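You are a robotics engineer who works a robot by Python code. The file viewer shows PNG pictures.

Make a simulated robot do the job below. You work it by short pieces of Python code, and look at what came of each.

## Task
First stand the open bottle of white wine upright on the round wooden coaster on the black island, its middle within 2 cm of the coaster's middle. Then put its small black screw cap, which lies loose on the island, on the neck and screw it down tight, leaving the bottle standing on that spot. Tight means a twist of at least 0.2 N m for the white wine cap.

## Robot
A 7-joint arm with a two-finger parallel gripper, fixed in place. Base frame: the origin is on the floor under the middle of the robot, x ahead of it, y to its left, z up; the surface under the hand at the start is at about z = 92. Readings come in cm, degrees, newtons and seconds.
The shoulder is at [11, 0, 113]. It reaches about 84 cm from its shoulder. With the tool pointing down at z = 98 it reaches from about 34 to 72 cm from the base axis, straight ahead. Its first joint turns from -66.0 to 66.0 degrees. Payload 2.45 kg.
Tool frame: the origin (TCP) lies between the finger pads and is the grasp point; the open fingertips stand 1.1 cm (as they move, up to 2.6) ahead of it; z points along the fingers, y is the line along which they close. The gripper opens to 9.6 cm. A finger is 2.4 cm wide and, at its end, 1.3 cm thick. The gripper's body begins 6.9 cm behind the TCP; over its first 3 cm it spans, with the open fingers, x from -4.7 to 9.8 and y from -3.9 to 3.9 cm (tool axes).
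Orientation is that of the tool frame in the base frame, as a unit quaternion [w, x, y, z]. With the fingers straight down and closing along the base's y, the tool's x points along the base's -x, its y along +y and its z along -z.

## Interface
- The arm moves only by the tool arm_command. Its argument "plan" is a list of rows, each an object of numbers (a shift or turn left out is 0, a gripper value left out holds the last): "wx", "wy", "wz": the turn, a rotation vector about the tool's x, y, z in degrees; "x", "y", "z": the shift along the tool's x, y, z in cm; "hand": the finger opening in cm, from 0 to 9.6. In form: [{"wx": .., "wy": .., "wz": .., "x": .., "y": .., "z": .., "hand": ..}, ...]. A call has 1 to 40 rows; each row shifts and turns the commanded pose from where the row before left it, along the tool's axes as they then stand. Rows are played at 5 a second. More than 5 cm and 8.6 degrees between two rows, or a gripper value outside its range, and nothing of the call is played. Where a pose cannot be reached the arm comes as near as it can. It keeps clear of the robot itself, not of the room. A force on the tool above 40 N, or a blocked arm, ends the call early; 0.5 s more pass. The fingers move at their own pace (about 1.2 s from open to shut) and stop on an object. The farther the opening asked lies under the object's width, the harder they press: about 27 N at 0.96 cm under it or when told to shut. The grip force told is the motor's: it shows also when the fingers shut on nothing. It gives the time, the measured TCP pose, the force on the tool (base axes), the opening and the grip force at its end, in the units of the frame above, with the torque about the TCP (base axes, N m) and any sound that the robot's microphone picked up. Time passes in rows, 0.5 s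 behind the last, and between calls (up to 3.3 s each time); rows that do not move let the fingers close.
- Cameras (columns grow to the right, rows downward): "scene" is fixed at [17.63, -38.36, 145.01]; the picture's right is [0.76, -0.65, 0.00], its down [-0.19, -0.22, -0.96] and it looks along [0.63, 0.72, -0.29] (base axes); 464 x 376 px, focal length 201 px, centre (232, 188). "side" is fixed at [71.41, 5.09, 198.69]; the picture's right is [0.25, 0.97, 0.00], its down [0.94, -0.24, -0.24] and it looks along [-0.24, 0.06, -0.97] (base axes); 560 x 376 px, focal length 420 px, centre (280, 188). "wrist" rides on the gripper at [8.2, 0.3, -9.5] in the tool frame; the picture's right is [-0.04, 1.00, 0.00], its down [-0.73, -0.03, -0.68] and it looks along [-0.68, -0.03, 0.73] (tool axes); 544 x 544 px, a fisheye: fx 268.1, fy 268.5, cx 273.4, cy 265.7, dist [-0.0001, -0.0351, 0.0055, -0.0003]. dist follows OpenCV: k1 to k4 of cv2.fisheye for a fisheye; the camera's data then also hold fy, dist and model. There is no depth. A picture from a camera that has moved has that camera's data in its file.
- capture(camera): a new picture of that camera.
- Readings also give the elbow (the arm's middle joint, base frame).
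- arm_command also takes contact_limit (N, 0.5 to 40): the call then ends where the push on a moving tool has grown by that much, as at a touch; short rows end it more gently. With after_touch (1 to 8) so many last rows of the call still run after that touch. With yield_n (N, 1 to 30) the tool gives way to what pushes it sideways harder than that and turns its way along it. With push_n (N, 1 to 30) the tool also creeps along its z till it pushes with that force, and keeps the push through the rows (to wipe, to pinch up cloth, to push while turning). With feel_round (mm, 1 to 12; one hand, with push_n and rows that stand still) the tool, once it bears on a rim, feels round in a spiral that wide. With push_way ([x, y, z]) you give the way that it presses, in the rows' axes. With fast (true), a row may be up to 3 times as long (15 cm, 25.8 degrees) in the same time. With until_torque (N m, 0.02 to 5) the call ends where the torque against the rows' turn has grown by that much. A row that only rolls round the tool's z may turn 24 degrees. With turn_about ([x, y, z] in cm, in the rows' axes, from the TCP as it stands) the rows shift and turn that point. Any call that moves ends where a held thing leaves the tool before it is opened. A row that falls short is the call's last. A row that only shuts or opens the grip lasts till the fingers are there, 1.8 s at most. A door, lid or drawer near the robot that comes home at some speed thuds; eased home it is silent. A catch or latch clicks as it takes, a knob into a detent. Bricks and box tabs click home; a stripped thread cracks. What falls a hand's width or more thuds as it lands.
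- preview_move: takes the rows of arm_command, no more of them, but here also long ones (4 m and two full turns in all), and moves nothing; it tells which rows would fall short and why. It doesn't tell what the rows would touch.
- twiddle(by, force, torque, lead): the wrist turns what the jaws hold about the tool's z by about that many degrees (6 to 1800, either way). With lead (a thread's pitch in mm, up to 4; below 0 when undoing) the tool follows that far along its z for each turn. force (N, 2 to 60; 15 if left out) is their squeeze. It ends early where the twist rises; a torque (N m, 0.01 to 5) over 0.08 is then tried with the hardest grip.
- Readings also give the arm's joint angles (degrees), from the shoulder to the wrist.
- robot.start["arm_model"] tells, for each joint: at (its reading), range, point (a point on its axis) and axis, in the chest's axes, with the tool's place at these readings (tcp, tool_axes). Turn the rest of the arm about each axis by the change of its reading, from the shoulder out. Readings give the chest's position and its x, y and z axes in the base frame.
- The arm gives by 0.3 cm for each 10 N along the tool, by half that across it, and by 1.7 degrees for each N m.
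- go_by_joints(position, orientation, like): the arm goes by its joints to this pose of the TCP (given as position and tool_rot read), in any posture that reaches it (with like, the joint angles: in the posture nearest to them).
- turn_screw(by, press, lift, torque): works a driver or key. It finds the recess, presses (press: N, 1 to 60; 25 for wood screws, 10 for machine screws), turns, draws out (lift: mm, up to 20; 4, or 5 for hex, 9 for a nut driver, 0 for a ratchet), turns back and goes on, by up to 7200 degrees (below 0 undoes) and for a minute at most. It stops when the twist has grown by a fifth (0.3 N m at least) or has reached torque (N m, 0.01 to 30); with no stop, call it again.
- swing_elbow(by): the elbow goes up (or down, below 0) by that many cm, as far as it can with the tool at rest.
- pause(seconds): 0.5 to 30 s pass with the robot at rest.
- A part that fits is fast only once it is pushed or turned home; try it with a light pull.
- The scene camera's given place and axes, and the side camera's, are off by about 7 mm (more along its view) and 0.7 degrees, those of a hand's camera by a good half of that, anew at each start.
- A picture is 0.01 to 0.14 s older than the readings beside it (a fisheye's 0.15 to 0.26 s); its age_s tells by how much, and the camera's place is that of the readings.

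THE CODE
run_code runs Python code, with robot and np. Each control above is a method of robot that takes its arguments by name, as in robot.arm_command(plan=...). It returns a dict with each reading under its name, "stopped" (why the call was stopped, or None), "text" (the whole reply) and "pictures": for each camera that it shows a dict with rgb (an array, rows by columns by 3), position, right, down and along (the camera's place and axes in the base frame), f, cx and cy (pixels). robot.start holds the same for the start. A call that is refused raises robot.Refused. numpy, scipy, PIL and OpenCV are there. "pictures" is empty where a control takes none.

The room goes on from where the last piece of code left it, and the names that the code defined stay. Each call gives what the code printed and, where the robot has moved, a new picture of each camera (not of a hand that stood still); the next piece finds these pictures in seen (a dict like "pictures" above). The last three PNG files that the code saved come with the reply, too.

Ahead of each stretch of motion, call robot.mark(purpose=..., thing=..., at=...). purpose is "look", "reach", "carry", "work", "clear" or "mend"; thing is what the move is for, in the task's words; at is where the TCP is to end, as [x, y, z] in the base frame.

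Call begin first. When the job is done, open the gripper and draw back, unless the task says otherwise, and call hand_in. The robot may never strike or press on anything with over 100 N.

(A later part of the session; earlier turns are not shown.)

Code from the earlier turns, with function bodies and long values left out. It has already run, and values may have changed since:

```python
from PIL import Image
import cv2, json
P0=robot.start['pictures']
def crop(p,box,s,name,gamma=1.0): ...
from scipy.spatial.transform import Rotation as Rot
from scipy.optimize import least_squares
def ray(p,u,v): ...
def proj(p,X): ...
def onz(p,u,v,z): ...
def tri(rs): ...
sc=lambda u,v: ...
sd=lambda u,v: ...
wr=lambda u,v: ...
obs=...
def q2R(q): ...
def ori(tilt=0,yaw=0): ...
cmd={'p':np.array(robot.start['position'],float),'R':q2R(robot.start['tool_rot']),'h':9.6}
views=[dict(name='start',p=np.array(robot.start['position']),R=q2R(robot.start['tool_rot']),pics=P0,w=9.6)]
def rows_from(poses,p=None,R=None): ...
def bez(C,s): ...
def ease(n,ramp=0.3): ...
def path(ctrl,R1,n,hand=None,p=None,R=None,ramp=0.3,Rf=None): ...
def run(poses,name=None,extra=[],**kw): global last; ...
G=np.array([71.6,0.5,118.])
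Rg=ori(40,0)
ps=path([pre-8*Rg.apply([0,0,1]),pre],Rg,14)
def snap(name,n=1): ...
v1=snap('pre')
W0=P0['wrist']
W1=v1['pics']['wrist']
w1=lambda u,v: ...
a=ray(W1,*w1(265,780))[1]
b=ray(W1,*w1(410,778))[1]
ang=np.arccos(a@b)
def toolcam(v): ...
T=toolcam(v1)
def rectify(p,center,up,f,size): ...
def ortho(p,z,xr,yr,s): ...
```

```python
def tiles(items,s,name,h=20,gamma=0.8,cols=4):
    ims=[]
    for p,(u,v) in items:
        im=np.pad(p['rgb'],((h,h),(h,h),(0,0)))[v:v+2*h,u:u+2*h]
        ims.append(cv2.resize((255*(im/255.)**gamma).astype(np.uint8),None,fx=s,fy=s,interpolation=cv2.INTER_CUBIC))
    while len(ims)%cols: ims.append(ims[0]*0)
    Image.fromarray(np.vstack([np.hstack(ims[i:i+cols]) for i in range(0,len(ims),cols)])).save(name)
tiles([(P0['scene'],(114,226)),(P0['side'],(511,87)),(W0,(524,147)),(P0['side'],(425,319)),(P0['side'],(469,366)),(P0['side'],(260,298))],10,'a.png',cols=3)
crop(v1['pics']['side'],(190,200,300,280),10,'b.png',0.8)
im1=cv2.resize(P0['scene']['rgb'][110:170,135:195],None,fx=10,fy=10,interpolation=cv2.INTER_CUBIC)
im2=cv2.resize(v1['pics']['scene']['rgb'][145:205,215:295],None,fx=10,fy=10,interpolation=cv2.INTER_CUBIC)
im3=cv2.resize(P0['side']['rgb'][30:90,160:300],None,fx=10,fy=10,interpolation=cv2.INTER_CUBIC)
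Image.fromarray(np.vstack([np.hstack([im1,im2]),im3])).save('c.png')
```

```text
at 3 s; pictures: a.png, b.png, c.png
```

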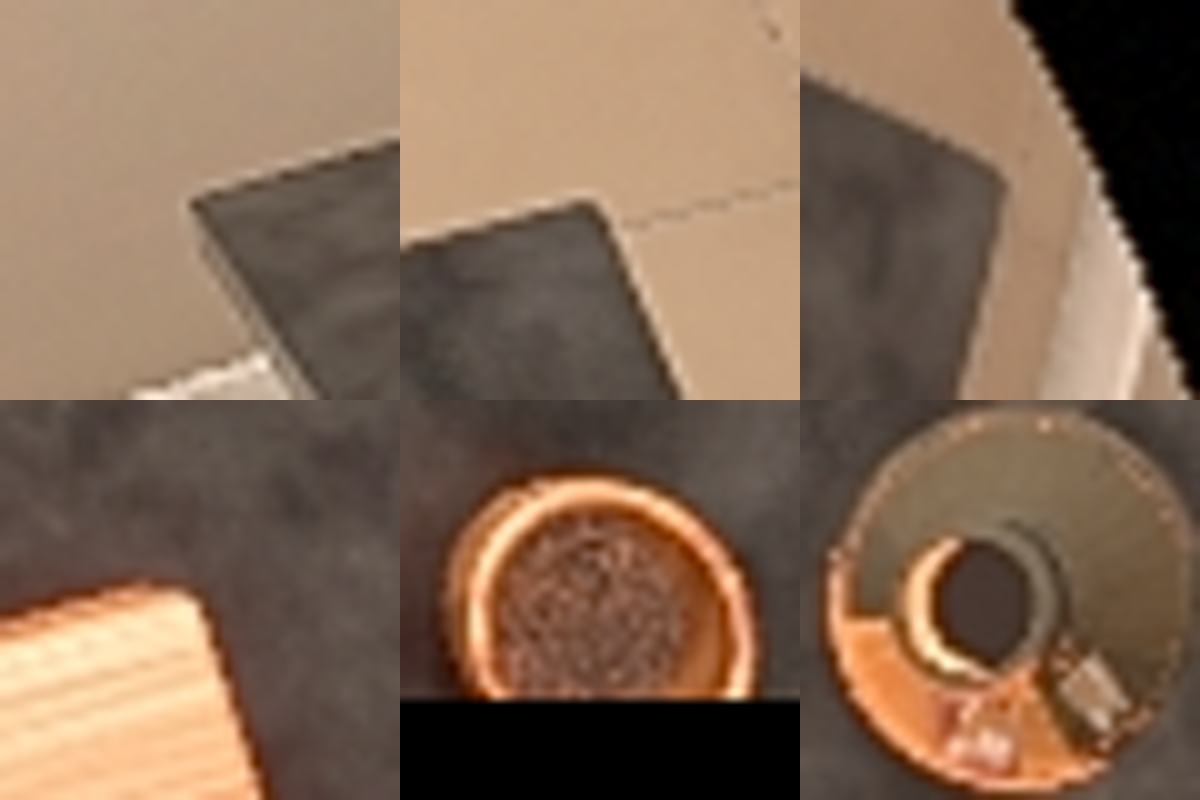

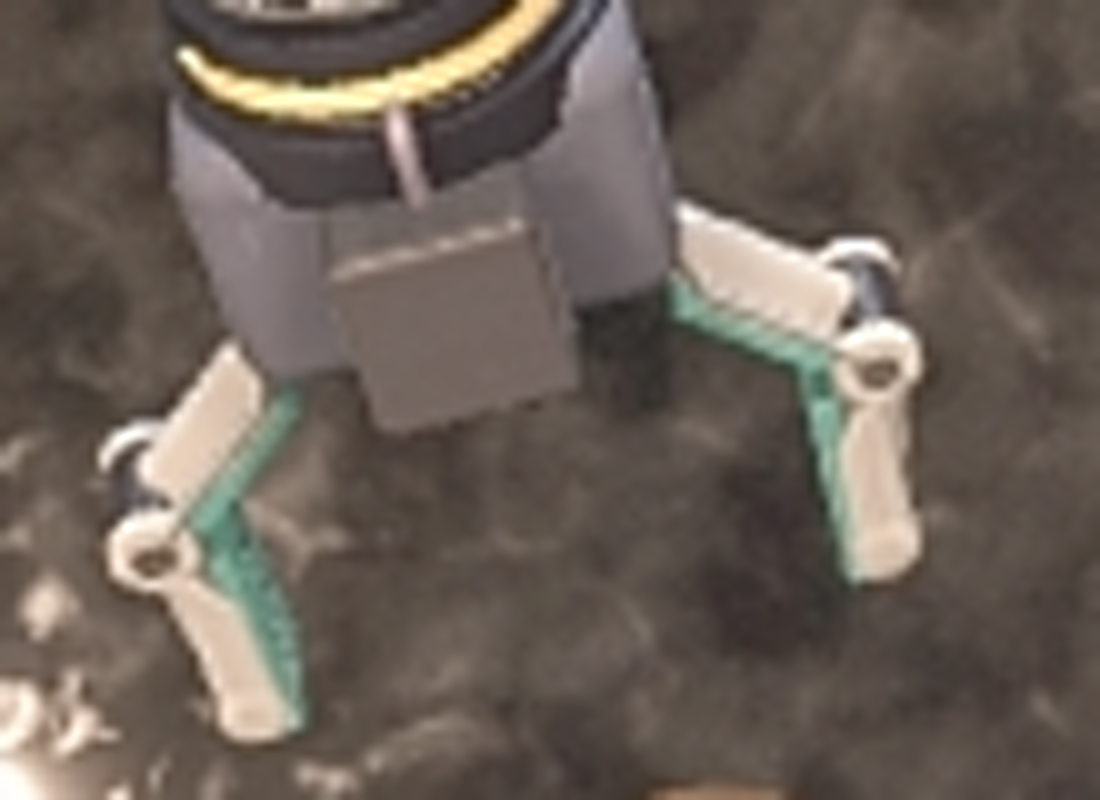

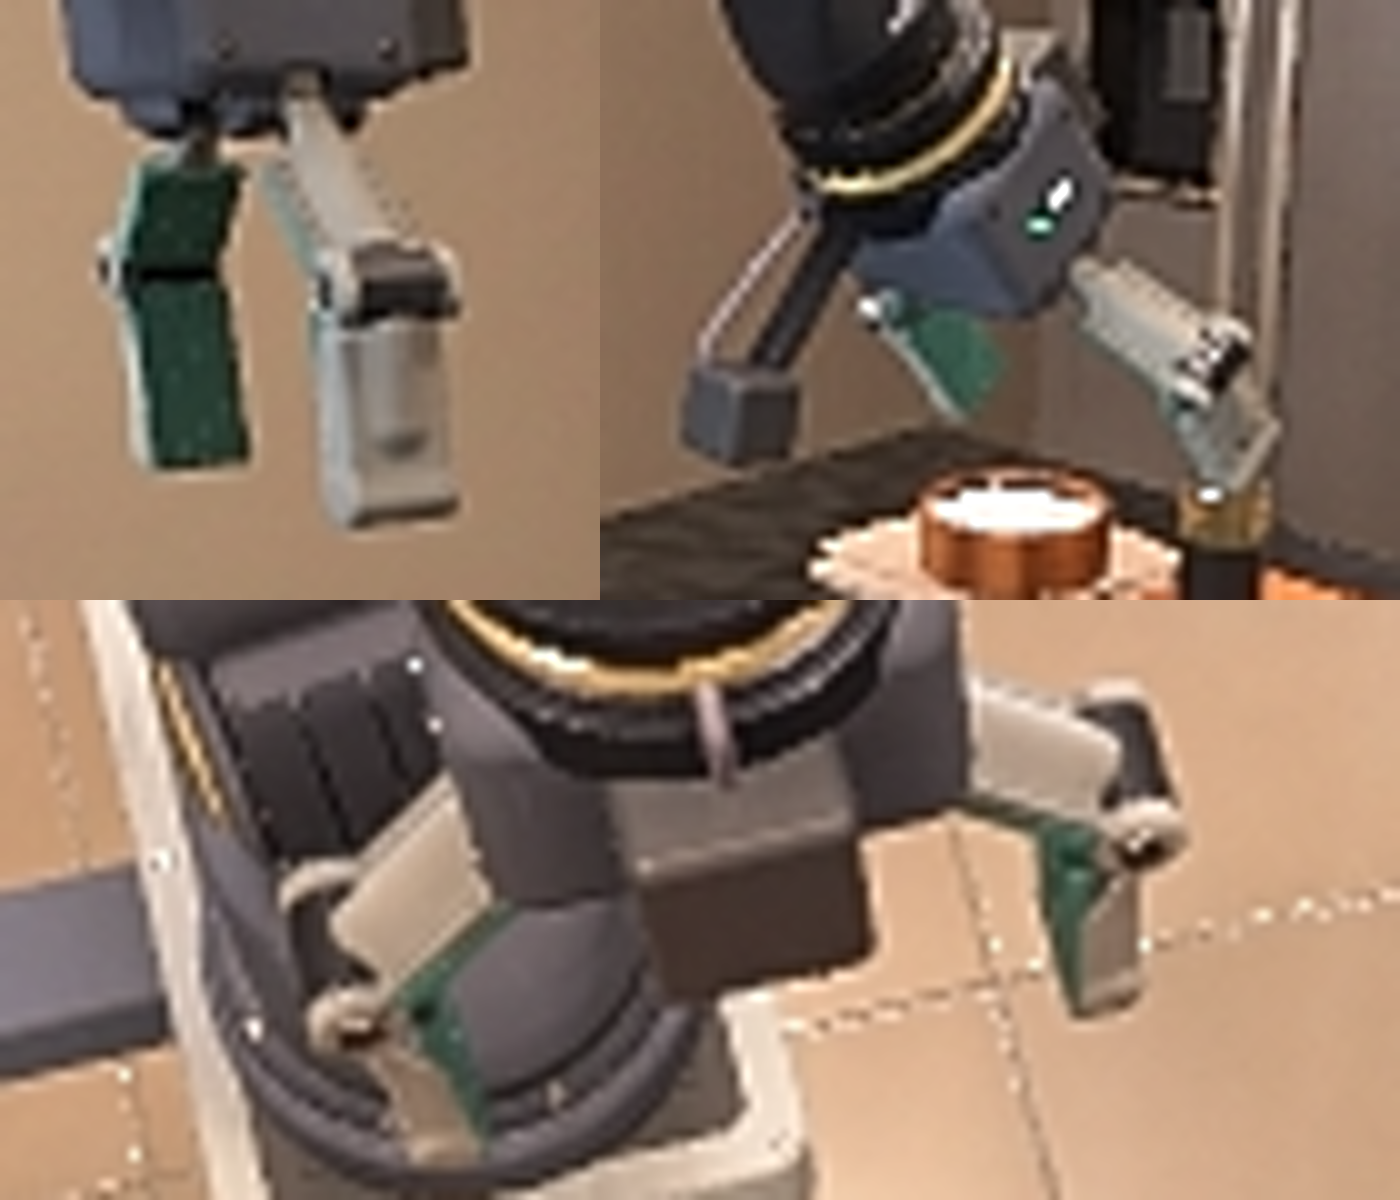

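```python
Rt0=Rot.from_matrix(np.array(robot.start['arm_model']['tool_axes']).T);pt0=np.array([36.27,6.59,137.99])
def camR(p): return Rot.from_matrix(np.stack([p['right'],p['down'],p['along']],1))
Mr=Rt0.inv()*camR(W0);Mp=Rt0.inv().apply(W0['position']-pt0);print(Mp)
def toolpose(v):
    p=v['pics']['wrist'];R=camR(p)*Mr.inv();return p['position']-R.apply(Mp),R
print(toolpose(v1)[0],(toolpose(v1)[1].inv()*Rg).as_rotvec(degrees=True))
def corr(p,c):
    R0=camR(p);R=R0*Rot.from_rotvec(c[3:6],degrees=True);M=R.as_matrix();q=dict(p)
    q['position']=p['position']+R0.apply(c[:3]);q['right'],q['down'],q['along']=M[:,0],M[:,1],M[:,2];return q
class BA:
    def __init__(s): s.par={};s.pri={};s.obs=[];s.extra=[]
    def add(s,n,v,sig=None):
        s.par[n]=np.atleast_1d(np.array(v,float))
        if sig is not None: s.pri[n]=(s.par[n].copy(),np.array(sig,float))
    def unpack(s,x):
        d={};i=0
        for n,v in s.par.items(): d[n]=x[i:i+len(v)];i+=len(v)
        return d
    def cam(s,d,c,vi):
        p=views[vi]['pics'][c]
        q=corr(p,d[c])
        if c=='wrist' and 'n%d'%vi in d: q=corr(q,d['n%d'%vi])
        return q
    def res(s,x,verbose=False):
        d=s.unpack(x);out=[];cams={}
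        def cam(c,vi):
            if c!='wrist':vi=0
            if (c,vi) not in cams: cams[c,vi]=s.cam(d,c,vi)
            return cams[c,vi]
        for n,(m,sg) in s.pri.items(): out.append((d[n]-m)/sg)
        for name,f,c,vi,uv,sg in s.obs:
            e=proj(cam(c,vi),f(d))[0]-uv
            if verbose: print(name,c,vi,e.round(1))
            out.append(e/sg)
        for name,f in s.extra:
            e=np.atleast_1d(f(d,cam));out.append(e)
            if verbose: print(name,e.round(1))
        return np.concatenate(out)
    def solve(s,verbose=False):
        r=least_squares(s.res,np.concatenate(list(s.par.values())),loss='soft_l1',f_scale=2.)
        s.par=s.unpack(r.x);s.sd=s.unpack(np.sqrt(np.diag(np.linalg.pinv(r.jac.T@r.jac))));s.res(r.x,verbose);print('cost',r.cost,len(r.fun),len(r.x))
    def point(s,n,ob,sg=0.6,z=None):
        X=tri([ray(views[vi]['pics'][c],*uv) for c,vi,uv in ob])[0]
        if z is None: s.add(n,X);f=lambda d:d[n]
        else: s.add(n,X[:2]);f=lambda d:np.r_[d[n],z(d)]
        for c,vi,uv in ob: s.obs.append((n,f,c,vi,np.array(uv),sg))
ba=BA()
ba.add('scene',np.zeros(6),[.6,.6,1,.6,.6,.6]);ba.add('side',np.zeros(6),[.6,.6,1,.6,.6,.6]);ba.add('wrist',np.zeros(6),[.35,.35,.5,.35,.35,.35])
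for i in (0,1): ba.add('n%d'%i,np.zeros(6),[.03]*3+[.06]*3)
ba.add('zt',92,0.4);ba.add('zb',96,3);ba.add('hc',0.6,0.3);ba.add('hcap',1.7,0.4)
A=lambda u,v:('wrist',1,(130+u/4,70+v/4));B=lambda u,v:('wrist',0,(150+u/6,260+v/6));C=lambda u,v:('scene',0,(225+u/8,180+v/8))
zb=lambda d:d['zb']
ba.point('b1',[A(41,182),B(182,183),C(1068,785)],0.8,zb)
ba.point('b2',[A(263,482),B(343,551),C(1316,450)],0.7,zb)
ba.point('b3',[A(1044,470),B(1217,532)],0.6,zb)
ba.point('b4',[A(1290,190),C(100,305),('side',0,(424.7,318.5))],0.8,zb)
ba.point('t1',[A(346,426),B(441,493),C(1075,435)])
ba.point('t2',[A(453,403),C(922,398)])
ba.point('t4',[B(741,485),C(741,326)])
ba.point('t5',[A(737,421),B(845,499),C(666,286)])
ba.point('t7',[A(816,429),B(937,503),C(592,260)])
ba.point('t8',[A(1038,424),B(1181,475)])
ba.point('pep',[A(1266,316),C(164,236),('side',0,(470.2,367.8))],0.8)
ba.point('corner',[('scene',0,(112.8,226.2)),('side',0,(511,86.7)),('wrist',0,(525,144.3))],0.8,lambda d:d['zt'])
ba.point('corner2',[A(1343,528),C(186,60)],1,lambda d:d['zt'])
ba.point('coaster',[(c,0,uv) for c,uv in zip(['scene','side','wrist'],obs['coaster'])],0.4,lambda d:d['zt']+d['hc'])
ba.point('cap',[(c,0,uv) for c,uv in zip(['scene','side','wrist'],obs['cap'])],0.5,lambda d:d['zt']+d['hcap'])
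# fingers
ba.add('tip',[1.1,4.8,1.1],[.1,.05,.1]);ba.add('base',[1.1,4.8,-2.5],[.2,.1,2]);ba.add('piv',[1.3,6,-3],[1,2,2])
TP={i:toolpose(views[i]) for i in (0,1)}
def fo(n,sx,sy,c,vi,uv,sg):
    ba.obs.append((n+str((sx,sy)),lambda d:TP[vi][0]+TP[vi][1].apply(d[n]*[sx,sy,1]),c,vi,np.array(uv),sg))
L=lambda u,v:(100+u/6,210+v/6);Rr=lambda u,v:(335+u/6,210+v/6)
for n,sx,l,r_ in [('tip',1,(485,115),(196,78)),('tip',-1,(541,322),(151,296)),('base',1,(312,480),(372,445)),('base',-1,(418,672),(282,648)),('piv',1,(152,507),(541,465))]:
    fo(n,sx,-1,'wrist',1,L(*l),.6);fo(n,sx,1,'wrist',1,Rr(*r_),.6)
fo('piv',-1,-1,'side',1,(205.3,256.2),.4);fo('piv',-1,1,'side',1,(277.8,237.1),.4)
fo('tip',-1,-1,'side',1,(220.3,272.7),.7);fo('tip',-1,1,'side',1,(274.8,258.6),.7)
fo('piv',-1,-1,'side',0,(195.6,73.3),.6);fo('piv',-1,1,'side',0,(273.8,54.9),.6)
fo('tip',-1,-1,'side',0,(209.2,84.8),1);fo('tip',-1,1,'side',0,(266.9,71.7),1)
fo('tip',1,1,'scene',0,(150.6,156.9),.6);fo('tip',-1,1,'scene',0,(160.1,156.4),.6)
fo('piv',1,-1,'scene',0,(167.3,139.3),.8);fo('piv',1,1,'scene',0,(145.6,136.6),.8)
fo('tip',1,1,'scene',1,(251.9,187.0),.8);fo('tip',-1,1,'scene',1,(255.8,181.7),.8)
# bottle axis
ba.add('bot',[71,.5]);ba.add('rn',1.4,.3);ba.add('zs',[117,120,122],[5,5,5])
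def circ_res(p,c,r,uv,ax=None):
    t=np.linspace(0,2*np.pi,181)
    e1,e2=(np.array([1.,0,0]),np.array([0,1.,0])) if ax is None else ax
    P=proj(p,c+r*(np.outer(np.cos(t),e1)+np.outer(np.sin(t),e2)));out=[]
    a=P[:-1];b=P[1:]-a;bb=(b*b).sum(1)
    for q in np.atleast_2d(uv):
        s=np.clip(((q-a)*b).sum(1)/bb,0,1);dd=q-(a+s[:,None]*b);n=np.hypot(*dd.T);i=n.argmin()
        out.append(n[i]*np.sign(b[i,0]*dd[i,1]-b[i,1]*dd[i,0]))
    return np.array(out)
def cyl_res(p,c,r,uv,axis=np.array([0,0,1.])):
    out=[]
    for q in uv:
        o,dv=ray(p,*q);n=np.cross(dv,axis);n/=np.linalg.norm(n)
        out.append((abs((c-o)@n)-r)/np.linalg.norm(c-o)*p['f'])
    return np.array(out)
c1=lambda u,v:(240+u/10,140+v/10)
def bc(d,i,n='bot'): return np.r_[d[n],d['zs'][i]]
ba.extra+=[('sb1',lambda d,cam:circ_res(cam('wrist',1),bc(d,0),d['rn'][0],[c1(335,152),c1(220,178),c1(460,172)])/.6),
('st1',lambda d,cam:circ_res(cam('wrist',1),bc(d,1),d['rn'][0],[c1(345,495),c1(220,515),c1(470,510)])/.6),
('rim1',lambda d,cam:circ_res(cam('wrist',1),bc(d,2),d['rn'][0]-.05,[c1(350,833),c1(350,718)])/.7),
('cyl1',lambda d,cam:cyl_res(cam('wrist',1),bc(d,1),d['rn'][0],[c1(160,350),c1(520,350)])/.4),
('sb0',lambda d,cam:circ_res(cam('wrist',0),bc(d,0),d['rn'][0],[B(595,352)[2]])/.4),
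('st0',lambda d,cam:circ_res(cam('wrist',0),bc(d,1),d['rn'][0],[B(592,428)[2]])/.4),
('rim0',lambda d,cam:circ_res(cam('wrist',0),bc(d,2),d['rn'][0]-.05,[B(590,523)[2]])/.6),
('cyl0',lambda d,cam:cyl_res(cam('wrist',0),bc(d,1),d['rn'][0],[B(552,400)[2],B(637,400)[2]])/.4)]
ba.obs+=[('m',lambda d:bc(d,2),'side',0,np.array([258.0,298.3]),.5),('m',lambda d:bc(d,2),'scene',0,np.array(C(421,101)[2]),.7),
('s',lambda d:bc(d,1),'scene',0,np.array(C(418,150)[2]),.6),('s',lambda d:bc(d,0),'scene',0,np.array(C(415,215)[2]),.6)]
ba.solve(True)
for n in ['scene','side','wrist','zt','hc','hcap','coaster','cap','bot','rn','zs','tip','base','piv']: print(n,ba.par[n],ba.sd[n])
```

```text
[ 8.15   0.302 -9.55 ]
[ 64.584   0.475 126.32 ] [ 0.221 -0.245  0.208]
b1 wrist 1 [-0.3 -1.5]
b1 wrist 0 [-0.1  1. ]
b1 scene 0 [ 0.5 -1.5]
b2 wrist 1 [-0.4 -0.1]
b2 wrist 0 [0.2 0.6]
b2 scene 0 [-0.3  0.1]
b3 wrist 1 [-0.2 -0.3]
b3 wrist 0 [0.2 0.2]
b4 wrist 1 [-0.1 -0.4]
b4 scene 0 [ 0.2 -0. ]
b4 side 0 [0.2 0. ]
t1 wrist 1 [-0.1 -0.2]
t1 wrist 0 [0.1 0.4]
t1 scene 0 [-0.1  0. ]
t2 wrist 1 [0. 0.]
t2 scene 0 [-0.   0.1]
t4 wrist 0 [-0.   0.1]
t4 scene 0 [-0.1  0.2]
t5 wrist 1 [-0.4 -0.4]
t5 wrist 0 [0.3 0.6]
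t5 scene 0 [-0.3 -0.2]
t7 wrist 1 [ 0.3 -0.7]
t7 wrist 0 [-0.3  0.4]
t7 scene 0 [ 0.3 -0.6]
t8 wrist 1 [ 0.1 -0.2]
t8 wrist 0 [-0.1  0.2]
pep wrist 1 [ 0.5 -0.2]
pep scene 0 [ 0.5 -0.2]
pep side 0 [-0.1  0.2]
corner scene 0 [ 0.5 -0.7]
corner side 0 [-0.2 -0.6]
corner wrist 0 [-0.2  0.2]
corner2 wrist 1 [-0.4  0. ]
corner2 scene 0 [-0.7 -0.2]
coaster scene 0 [-0.   0.3]
coaster side 0 [-0.1 -0.1]
coaster wrist 0 [0.1 0.2]
cap scene 0 [-0.2  0.1]
cap side 0 [0.1 0. ]
cap wrist 0 [-0.1  0.1]
tip(1, -1) wrist 1 [-0.7 -0.4]
tip(1, 1) wrist 1 [0.1 0.4]
tip(-1, -1) wrist 1 [ 0.3 -0.3]
tip(-1, 1) wrist 1 [-0.1 -0.4]
base(1, -1) wrist 1 [ 0.5 -0.2]
base(1, 1) wrist 1 [-0.4 -0.1]
base(-1, -1) wrist 1 [-0.3  0.5]
base(-1, 1) wrist 1 [ 0.4 -0. ]
piv(1, -1) wrist 1 [-0.3  0.1]
piv(1, 1) wrist 1 [0.  0.1]
piv(-1, -1) side 1 [0.2 0.1]
piv(-1, 1) side 1 [-0.   0.2]
tip(-1, -1) side 1 [ 0.1 -0.1]
tip(-1, 1) side 1 [-0.  -0.4]
piv(-1, -1) side 0 [ 0.3 -0.3]
piv(-1, 1) side 0 [ 0.  -0.1]
tip(-1, -1) side 0 [0.4 0.5]
tip(-1, 1) side 0 [-0.4  0.2]
tip(1, 1) scene 0 [-0.2 -0.2]
tip(-1, 1) scene 0 [-0.  -0.7]
piv(1, -1) scene 0 [0.2 0.2]
piv(1, 1) scene 0 [0.3 0.7]
tip(1, 1) scene 1 [ 0.2 -0.7]
tip(-1, 1) scene 1 [ 0.2 -0.9]
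m side 0 [-0.7  0. ]
m scene 0 [-0.   0.1]
s scene 0 [-0.1  1.4]
s scene 0 [-0.3  2.3]
sb1 [-8.  -0.2  0.3]
st1 [-6.2  0.2  0.2]
rim1 [ 0.8 -0. ]
cyl1 [1.9 0.9]
sb0 [-7.7]
st0 [-4.4]
rim0 [-3.1]
cyl0 [-0.3 -0.5]
cost 77.08575289456049 198 86
scene [ 0.383  0.898  0.815 -0.282 -0.205  0.66 ] [0.229 0.263 0.22  0.217 0.189 0.164]
side [ 0.342  0.795 -0.346  0.021 -0.438  0.167] [0.255 0.318 0.163 0.248 0.205 0.113]
wrist [-0.032 -0.055 -0.41   0.181  0.216 -0.138] [0.049 0.09  0.099 0.184 0.124 0.092]
zt [91.691] [0.293]
hc [0.625] [0.221]
hcap [1.75] [0.251]
coaster [51.528 28.543] [0.171 0.175]
cap [46.853 12.128] [0.164 0.132]
bot [71.868  0.526] [0.124 0.037]
rn [1.438] [0.028]
zs [115.879 119.232 121.933] [0.12  0.102 0.091]
tip [1.193 4.774 1.094] [0.021 0.03  0.09 ]
base [ 1.12   4.896 -3.061] [0.021 0.035 0.094]
piv [ 1.18   6.108 -3.395] [0.075 0.044 0.116]
at 3 s; pictures: none, as the robot has not moved
```

```python
ba.par['zs']=np.array([117.1,120.2,122.2])
ba.solve(False)
d=ba.par
for name,f in ba.extra: print(name,np.round(f(d,lambda c,vi:ba.cam(d,c,vi)),1))
for n in ['scene','side','wrist','zt','hc','hcap','coaster','cap','bot','rn','zs','tip','base','piv','n0','n1']: print(n,ba.par[n],ba.sd[n])
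```

```text
cost 20.00337844075714 198 86
sb1 [ 0.  -0.3  0.3]
st1 [-0.3  0.  -0.2]
rim1 [0.4 0.5]
cyl1 [0.6 0.1]
sb0 [-0.1]
st0 [0.6]
rim0 [-0.3]
cyl0 [-1. -1.]
scene [ 0.13   0.759  0.874 -0.138  0.023  0.37 ] [0.217 0.261 0.214 0.21  0.179 0.154]
side [ 0.286  0.511 -0.278 -0.202 -0.404  0.203] [0.252 0.304 0.16  0.238 0.203 0.112]
wrist [-0.026 -0.11  -0.598 -0.318  0.177 -0.164] [0.049 0.094 0.098 0.157 0.125 0.091]
zt [91.937] [0.278]
hc [0.73] [0.222]
hcap [1.837] [0.25]
coaster [51.77  28.433] [0.163 0.171]
cap [47.093 12.067] [0.157 0.131]
bot [71.869  0.509] [0.127 0.033]
rn [1.481] [0.023]
zs [117.209 120.242 122.06 ] [0.108 0.095 0.093]
tip [1.211 4.807 1.016] [0.021 0.03  0.097]
base [ 1.144  4.959 -3.14 ] [0.02  0.034 0.101]
piv [ 1.306  6.097 -3.56 ] [0.073 0.044 0.119]
n0 [ 0.006  0.009 -0.    -0.028  0.034 -0.011] [0.03  0.03  0.03  0.055 0.057 0.057]
n1 [-0.006 -0.01  -0.001  0.019 -0.029  0.007] [0.029 0.03  0.03  0.055 0.057 0.057]
at 3 s; pictures: none, as the robot has not moved
```

```python
G=np.array([71.83,0.53,118.95])
robot.mark(purpose='reach',thing='open bottle of white wine',at=G.tolist())
ps=path([G],Rg,8,hand=5.5,ramp=0.4)
r=run(ps,extra=[{'hand':0.0}])
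v2=snap('grip');print(toolpose(v2)[0])
```

```text
time_s: 6.1
position: [71.85, 0.4, 118.97]
tool_rot: [0.341, -0.002, 0.94, 0.0]
force: [-0.1, -0.5, 0.3]
torque: [-0.03, -0.03, -0.01]
width: 3.0
gripper_force: 24.8
joint angles: [0.1, 27.8, 0.9, 76.5, -1.2, 35.9, 1.0]
elbow: [28.57, 0.11, 140.1]
joints allow a turn about the tool's z of: [200.0, -200.0]
chest position: [10.98, 0.07, 113.03]
chest axes: [[1.0, 0.0, 0.0], [0.0, 1.0, 0.0], [0.0, 0.0, 1.0]]
cmd [ 71.83   0.53 118.95] ang err [-0.078  0.122 -0.215] []
[ 71.855   0.313 118.836]
at 6 s; pictures: scene, wrist, side
```

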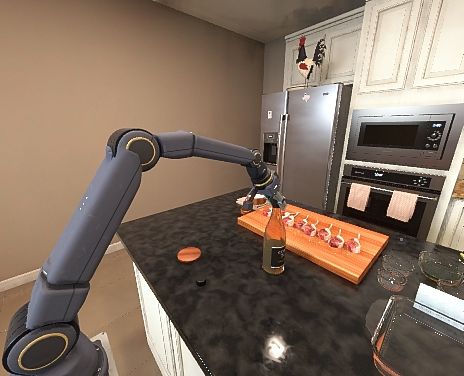

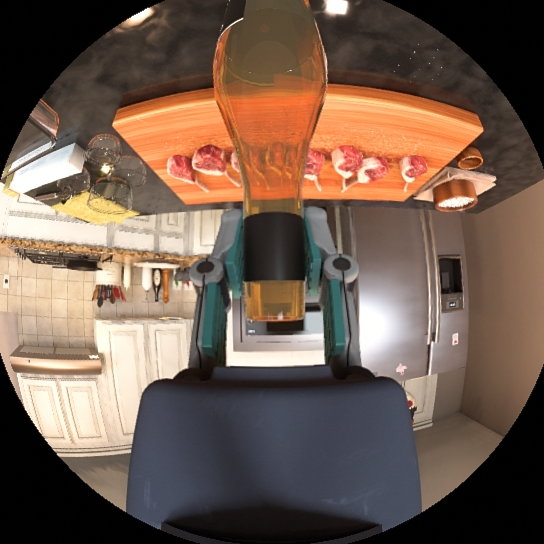

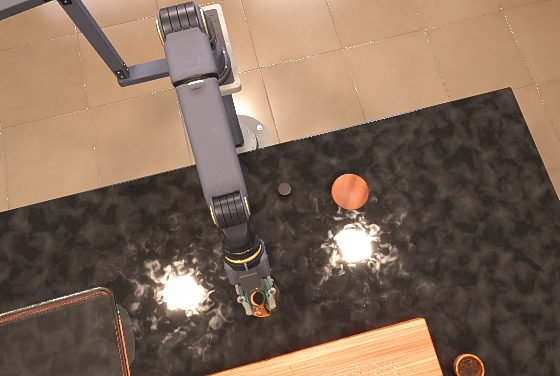

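```python
Cst=np.array([51.77,28.43])
robot.mark(purpose='carry',thing='open bottle of white wine',at=[51.8,28.4,119.6])
r=run(path([G+[0,0,3],G+[-0.5,0.7,4]],Rg,6,ramp=0.5))
v3=snap('lift');print(toolpose(v3)[0])
a=np.hstack([v2['pics']['wrist']['rgb'][0:340,195:355],v3['pics']['wrist']['rgb'][0:340,195:355]])
crop(a,(0,0,320,340),3,'a.png',0.8)
```

```text
time_s: 7.7
position: [71.38, 1.14, 122.81]
tool_rot: [0.343, -0.002, 0.939, 0.0]
force: [-0.4, -0.4, -8.6]
torque: [0.02, 0.03, -0.03]
width: 3.0
gripper_force: 27.2
joint angles: [-1.0, 25.9, 0.6, 71.9, -1.7, 42.2, 2.1]
elbow: [27.68, 0.11, 140.72]
joints allow a turn about the tool's z of: [200.0, -200.0]
chest position: [11.0, 0.07, 113.03]
chest axes: [[1.0, 0.0, -0.0002], [0.0, 1.0, 0.0], [0.0002, 0.0, 1.0]]
cmd [ 71.33   1.23 122.95] ang err [-0.078 -0.133 -0.215] []
[ 71.383   1.187 122.854]
at 8 s; pictures: scene, wrist, side, a.png
```

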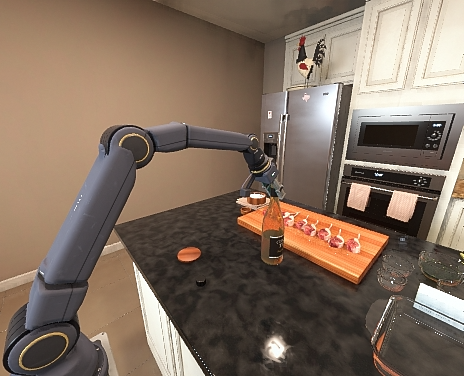

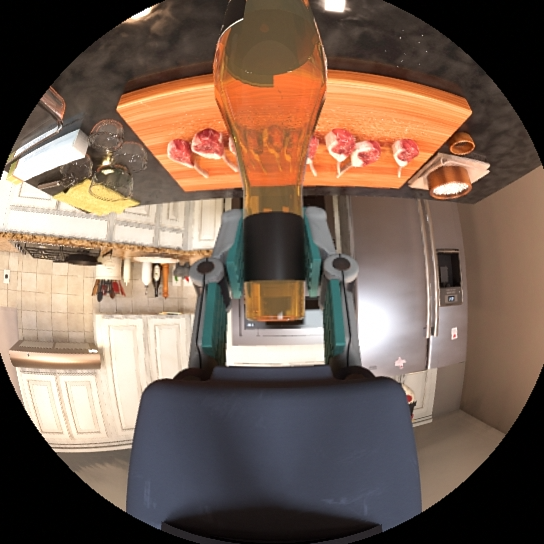

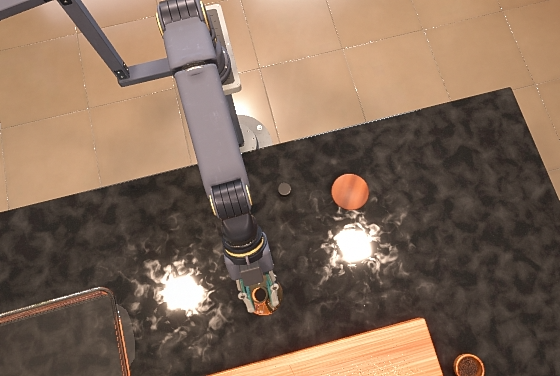

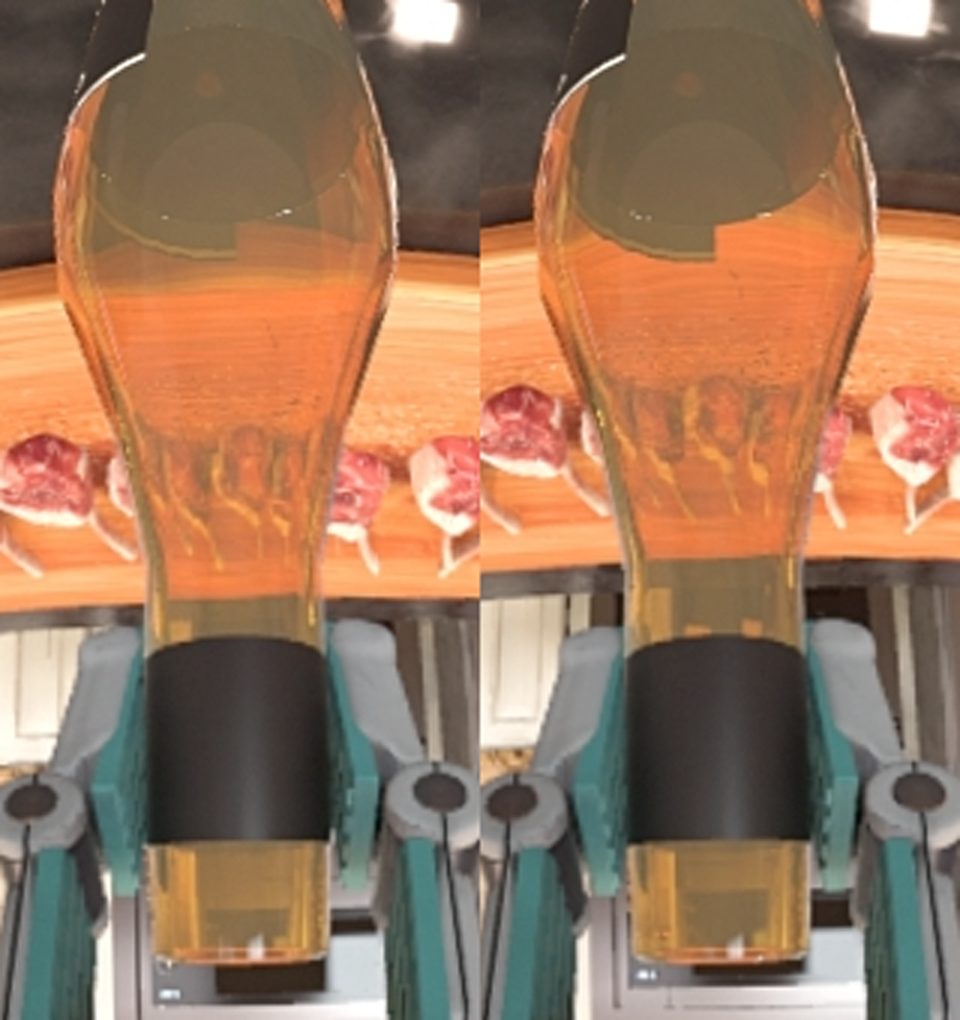

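```python
Rc=ori(40,28)
robot.mark(purpose='carry',thing='open bottle of white wine',at=[51.8,28.4,119.6])
ps=path([[65,12,124.2],[52.3,27.9,124.2],[51.77,28.48,121.1]],Rc,18,ramp=0.45)
r=run(ps)
v4=snap('above');print(toolpose(v4)[0])
a=np.hstack([v3['pics']['wrist']['rgb'][0:340,195:355],v4['pics']['wrist']['rgb'][0:340,195:355]])
crop(a,(0,0,320,340),3,'a.png',0.8)
def overlay(p,box,s,name,curves,gamma=0.8):
    x0,y0,x1,y1=box
    c=cv2.resize((255*(p['rgb'][y0:y1,x0:x1]/255.)**gamma).astype(np.uint8),None,fx=s,fy=s,interpolation=cv2.INTER_CUBIC)
    for X in curves:
        for q in (proj(p,X)-[x0,y0])*s-.5: cv2.circle(c,(int(round(q[0])),int(round(q[1]))),1,(0,255,0),-1)
    Image.fromarray(c).save(name)
def ring(c,r,n=40):
    t=np.linspace(0,2*np.pi,n,endpoint=False);return np.array(c)+r*np.stack([np.cos(t),np.sin(t),0*t],1)
cc=lambda v,c:corr(v['pics'][c],ba.par[c])
overlay(cc(v4,'scene'),(150,160,230,275),9,'b.png',[ring([*Cst,92.65],4.8),ring([*Cst,94.0],4.0),ring([*Cst,105],4.0)])
```

```text
time_s: 11.6
position: [51.85, 28.42, 120.96]
tool_rot: [0.33, -0.229, 0.912, 0.082]
force: [0.0, -0.2, -8.5]
torque: [0.0, -0.02, -0.03]
width: 3.0
gripper_force: 26.6
joint angles: [-26.6, 7.5, 12.1, 101.3, -14.9, 32.8, 19.6]
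elbow: [16.63, 3.72, 144.49]
joints allow a turn about the tool's z of: [160.0, -200.0]
chest position: [10.99, 0.08, 113.03]
chest axes: [[1.0, 0.0, -0.0001], [0.0, 1.0, -0.0001], [0.0001, 0.0001, 1.0]]
cmd [ 51.77  28.48 121.1 ] ang err [-0.032  0.238 -0.179] []
[ 51.76   28.454 120.987]
at 12 s; pictures: scene, wrist, side, a.png, b.png
```

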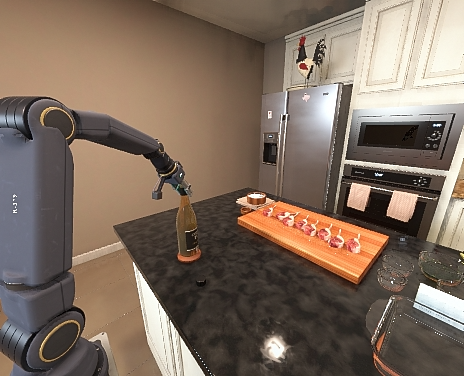

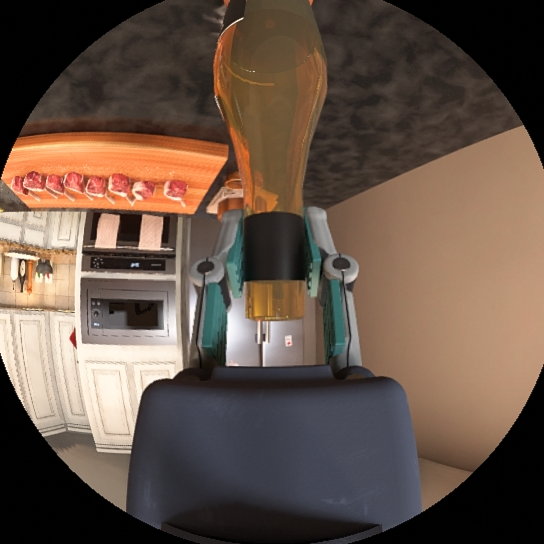

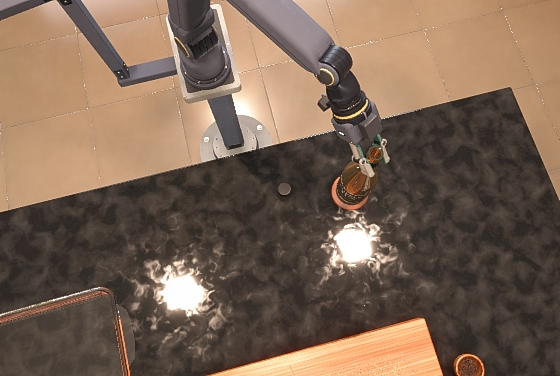

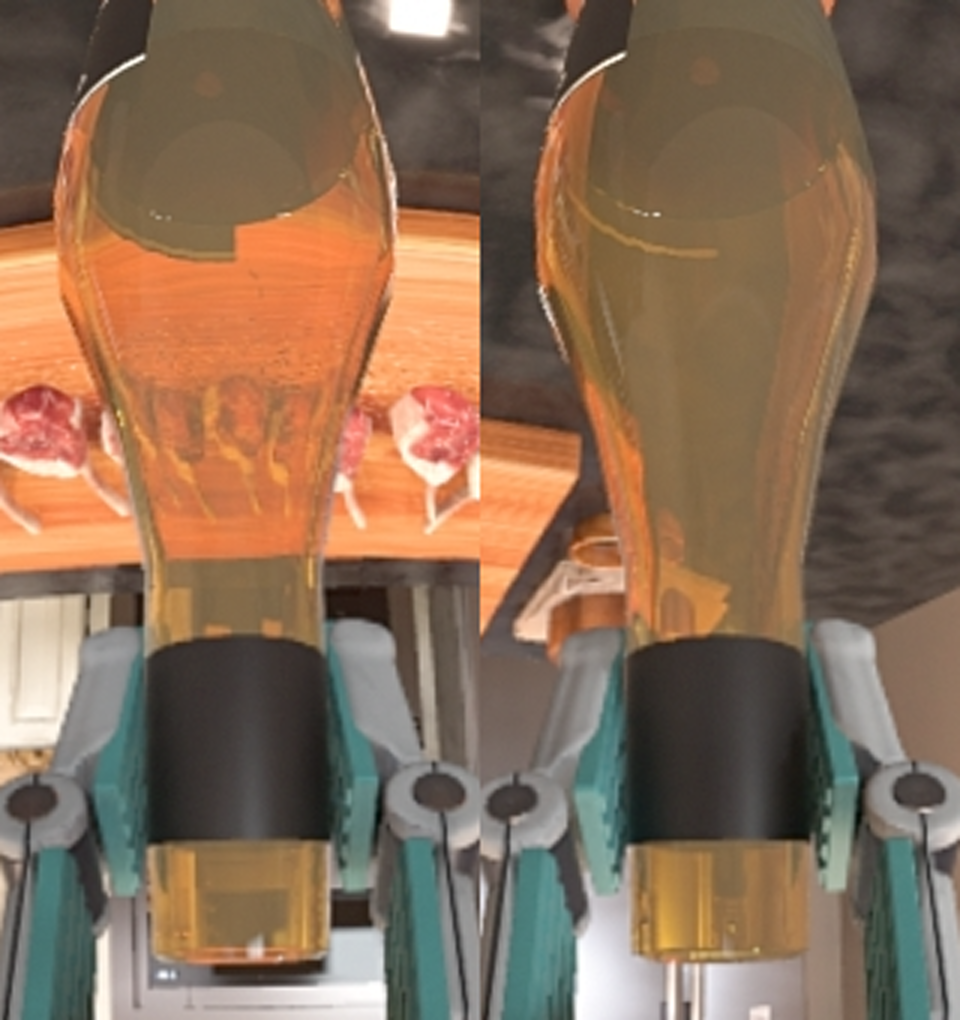

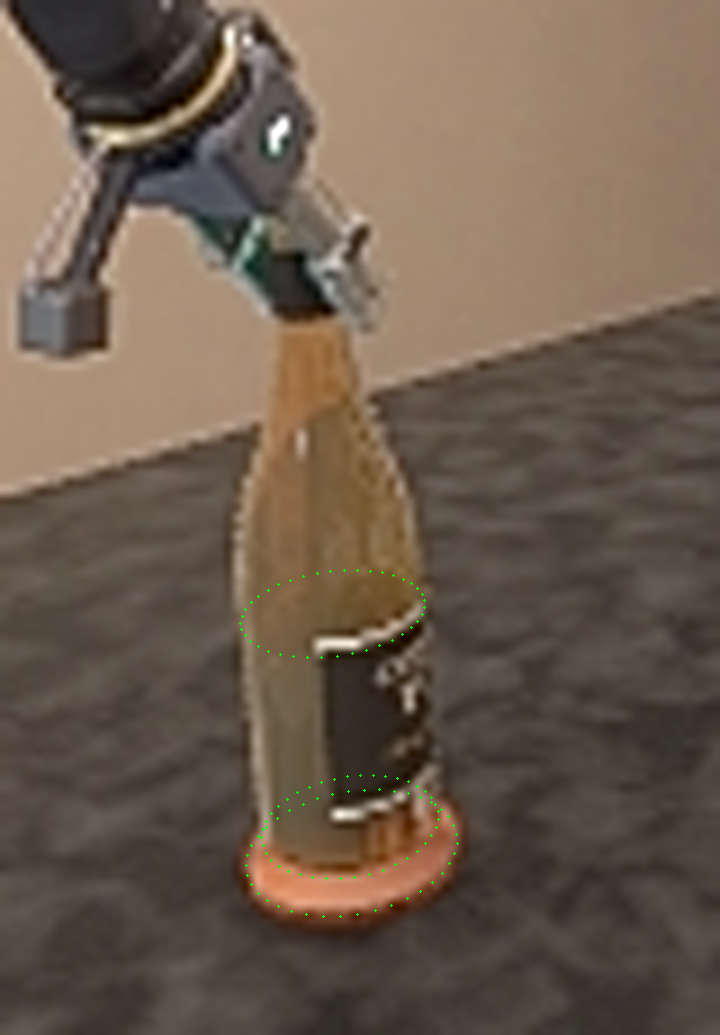

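```python
robot.mark(purpose='carry',thing='open bottle of white wine',at=[51.8,28.4,119.6])
p=cmd['p'].copy()
dz=np.cumsum([.4,.4,.3,.2,.15,.15,.15,.15,.15,.15])
r=run([(p-[0,0,d],Rc,None) for d in dz],contact_limit=5)
v5=snap('down');print(toolpose(v5)[0])
overlay(cc(v5,'scene'),(150,160,230,275),9,'b.png',[ring([*Cst,92.65],4.8),ring([*Cst,92.65],4.0),ring([*Cst,105],4.0)])
overlay(cc(v5,'side'),(320,125,405,220),10,'a.png',[ring([*Cst,92.65],4.8),ring([*Cst,92.65],4.0),ring([*Cst,122.7],1.4)])
```

```text
time_s: 13.2
position: [51.78, 28.42, 120.14]
tool_rot: [0.33, -0.228, 0.912, 0.082]
force: [-0.2, -0.5, -5.6]
torque: [0.03, 0.04, 0.01]
width: 3.0
gripper_force: 26.9
joint angles: [-26.8, 8.0, 11.9, 102.7, -15.6, 31.1, 20.4]
elbow: [17.19, 3.52, 144.7]
joints allow a turn about the tool's z of: [160.0, -230.0]
chest position: [10.99, 0.08, 113.03]
chest axes: [[1.0, 0.0, -0.0001], [0.0, 1.0, -0.0001], [0.0001, 0.0001, 1.0]]
stopped in row 6: the force on the tool changed by as much as was asked; the commanded pose now lies on the row's line, as far along as the tool got
cmd [ 51.78  28.42 120.14] ang err [0. 0. 0.] []
[ 51.795  28.358 120.033]
at 13 s; pictures: scene, wrist, side, b.png, a.png
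```

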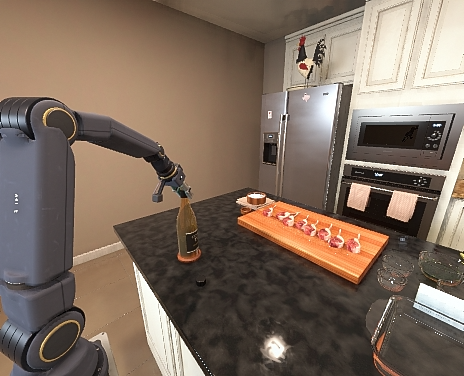

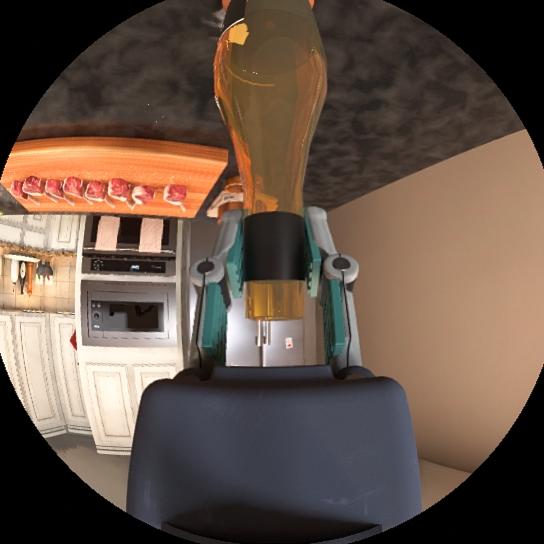

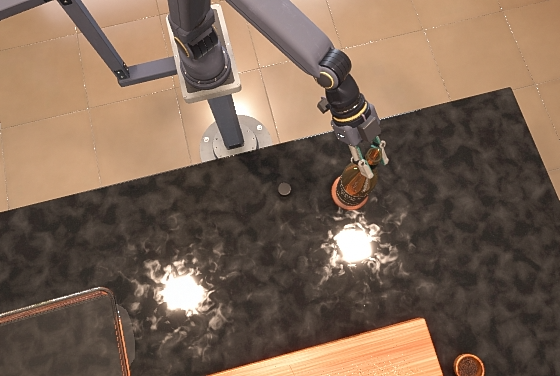

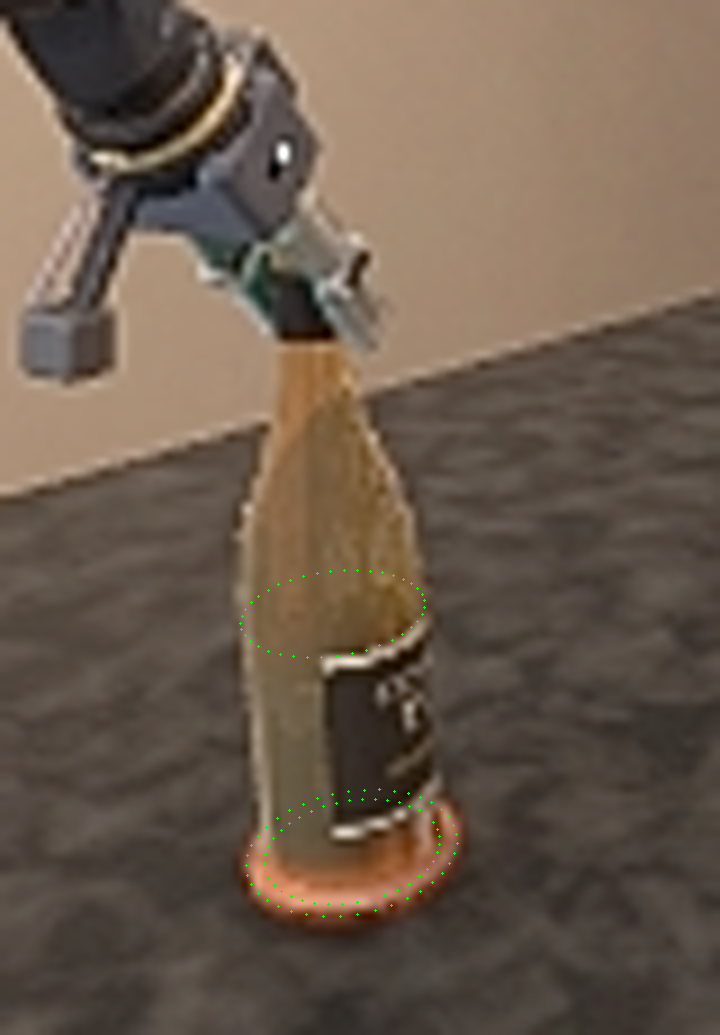

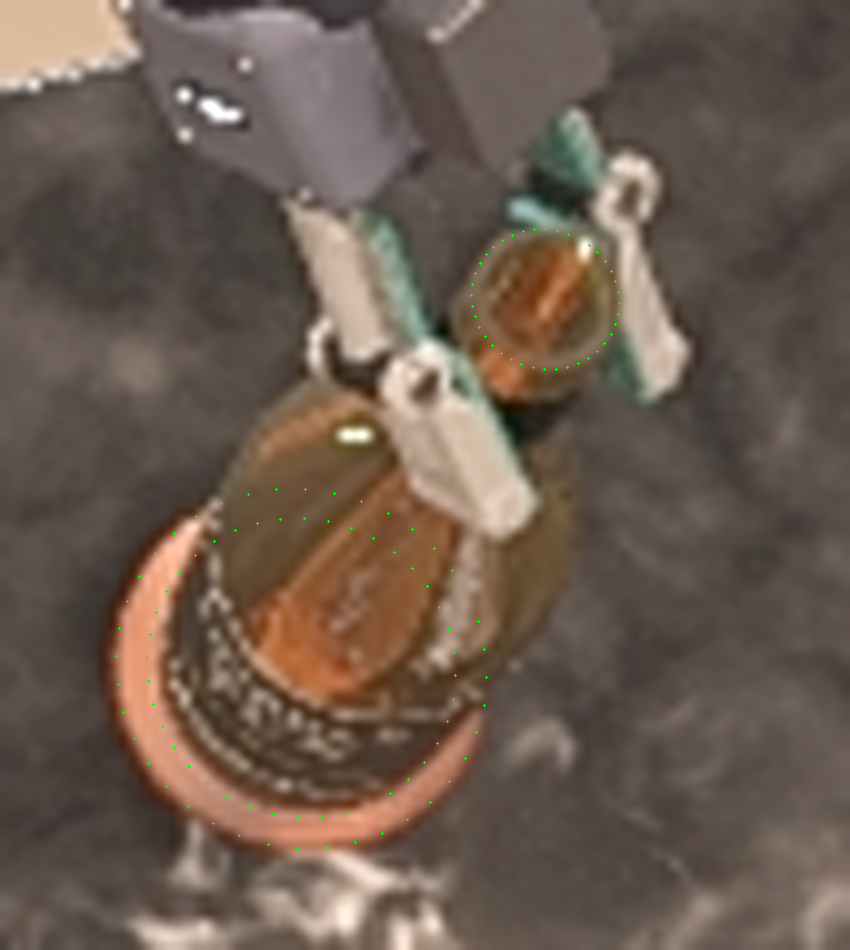

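```python
p=cmd['p'].copy();Rn=cmd['R']
back=p+np.array([-7.0,-4.2,1.2])
robot.mark(purpose='clear',thing='open bottle of white wine',at=back.tolist())
p1=p-[0,0,.12]
ps=[(p1,Rn,None),(p1,Rn,None),(p1,Rn,6.5),(p1,Rn,None)]+path([p1+[-4,-2.13,.8],back],Rn,7,p=p1,R=Rn,ramp=0.45)
r=run(ps)
v6=snap('back');print(toolpose(v6)[0])
overlay(cc(v6,'wrist'),(225,200,345,310),9,'b.png',[ring([*Cst,z],rr) for z,rr in [(118.3,1.5),(121.35,1.5),(123.15,1.42)]])
overlay(cc(v6,'side'),(320,125,405,220),10,'a.png',[ring([*Cst,93],4.8),ring([*Cst,93],4.0),ring([*Cst,123.15],1.4)])
overlay(cc(v5,'wrist'),(210,195,345,335),8,'c.png',[ring([*Cst,z],rr) for z,rr in [(118.3,1.5),(121.35,1.5),(123.15,1.42)]])
```

```text
time_s: 16.4
position: [44.78, 24.15, 121.24]
tool_rot: [0.331, -0.229, 0.912, 0.083]
force: [-0.8, -0.3, 0.2]
torque: [0.02, -0.01, 0.01]
width: 6.47
gripper_force: 0.0
joint angles: [-26.4, -7.0, 11.8, 116.8, -10.3, 31.1, 17.4]
elbow: [9.67, 0.05, 145.39]
joints allow a turn about the tool's z of: [220.0, -200.0]
chest position: [10.98, 0.07, 113.03]
chest axes: [[1.0, 0.0, 0.0], [0.0, 1.0, 0.0], [0.0, 0.0, 1.0]]
cmd [ 44.78  24.22 121.34] ang err [-0.116 -0.121 -0.076] []
[ 44.877  24.108 121.169]
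at 16 s; pictures: scene, wrist, side, b.png, a.png, c.png
```

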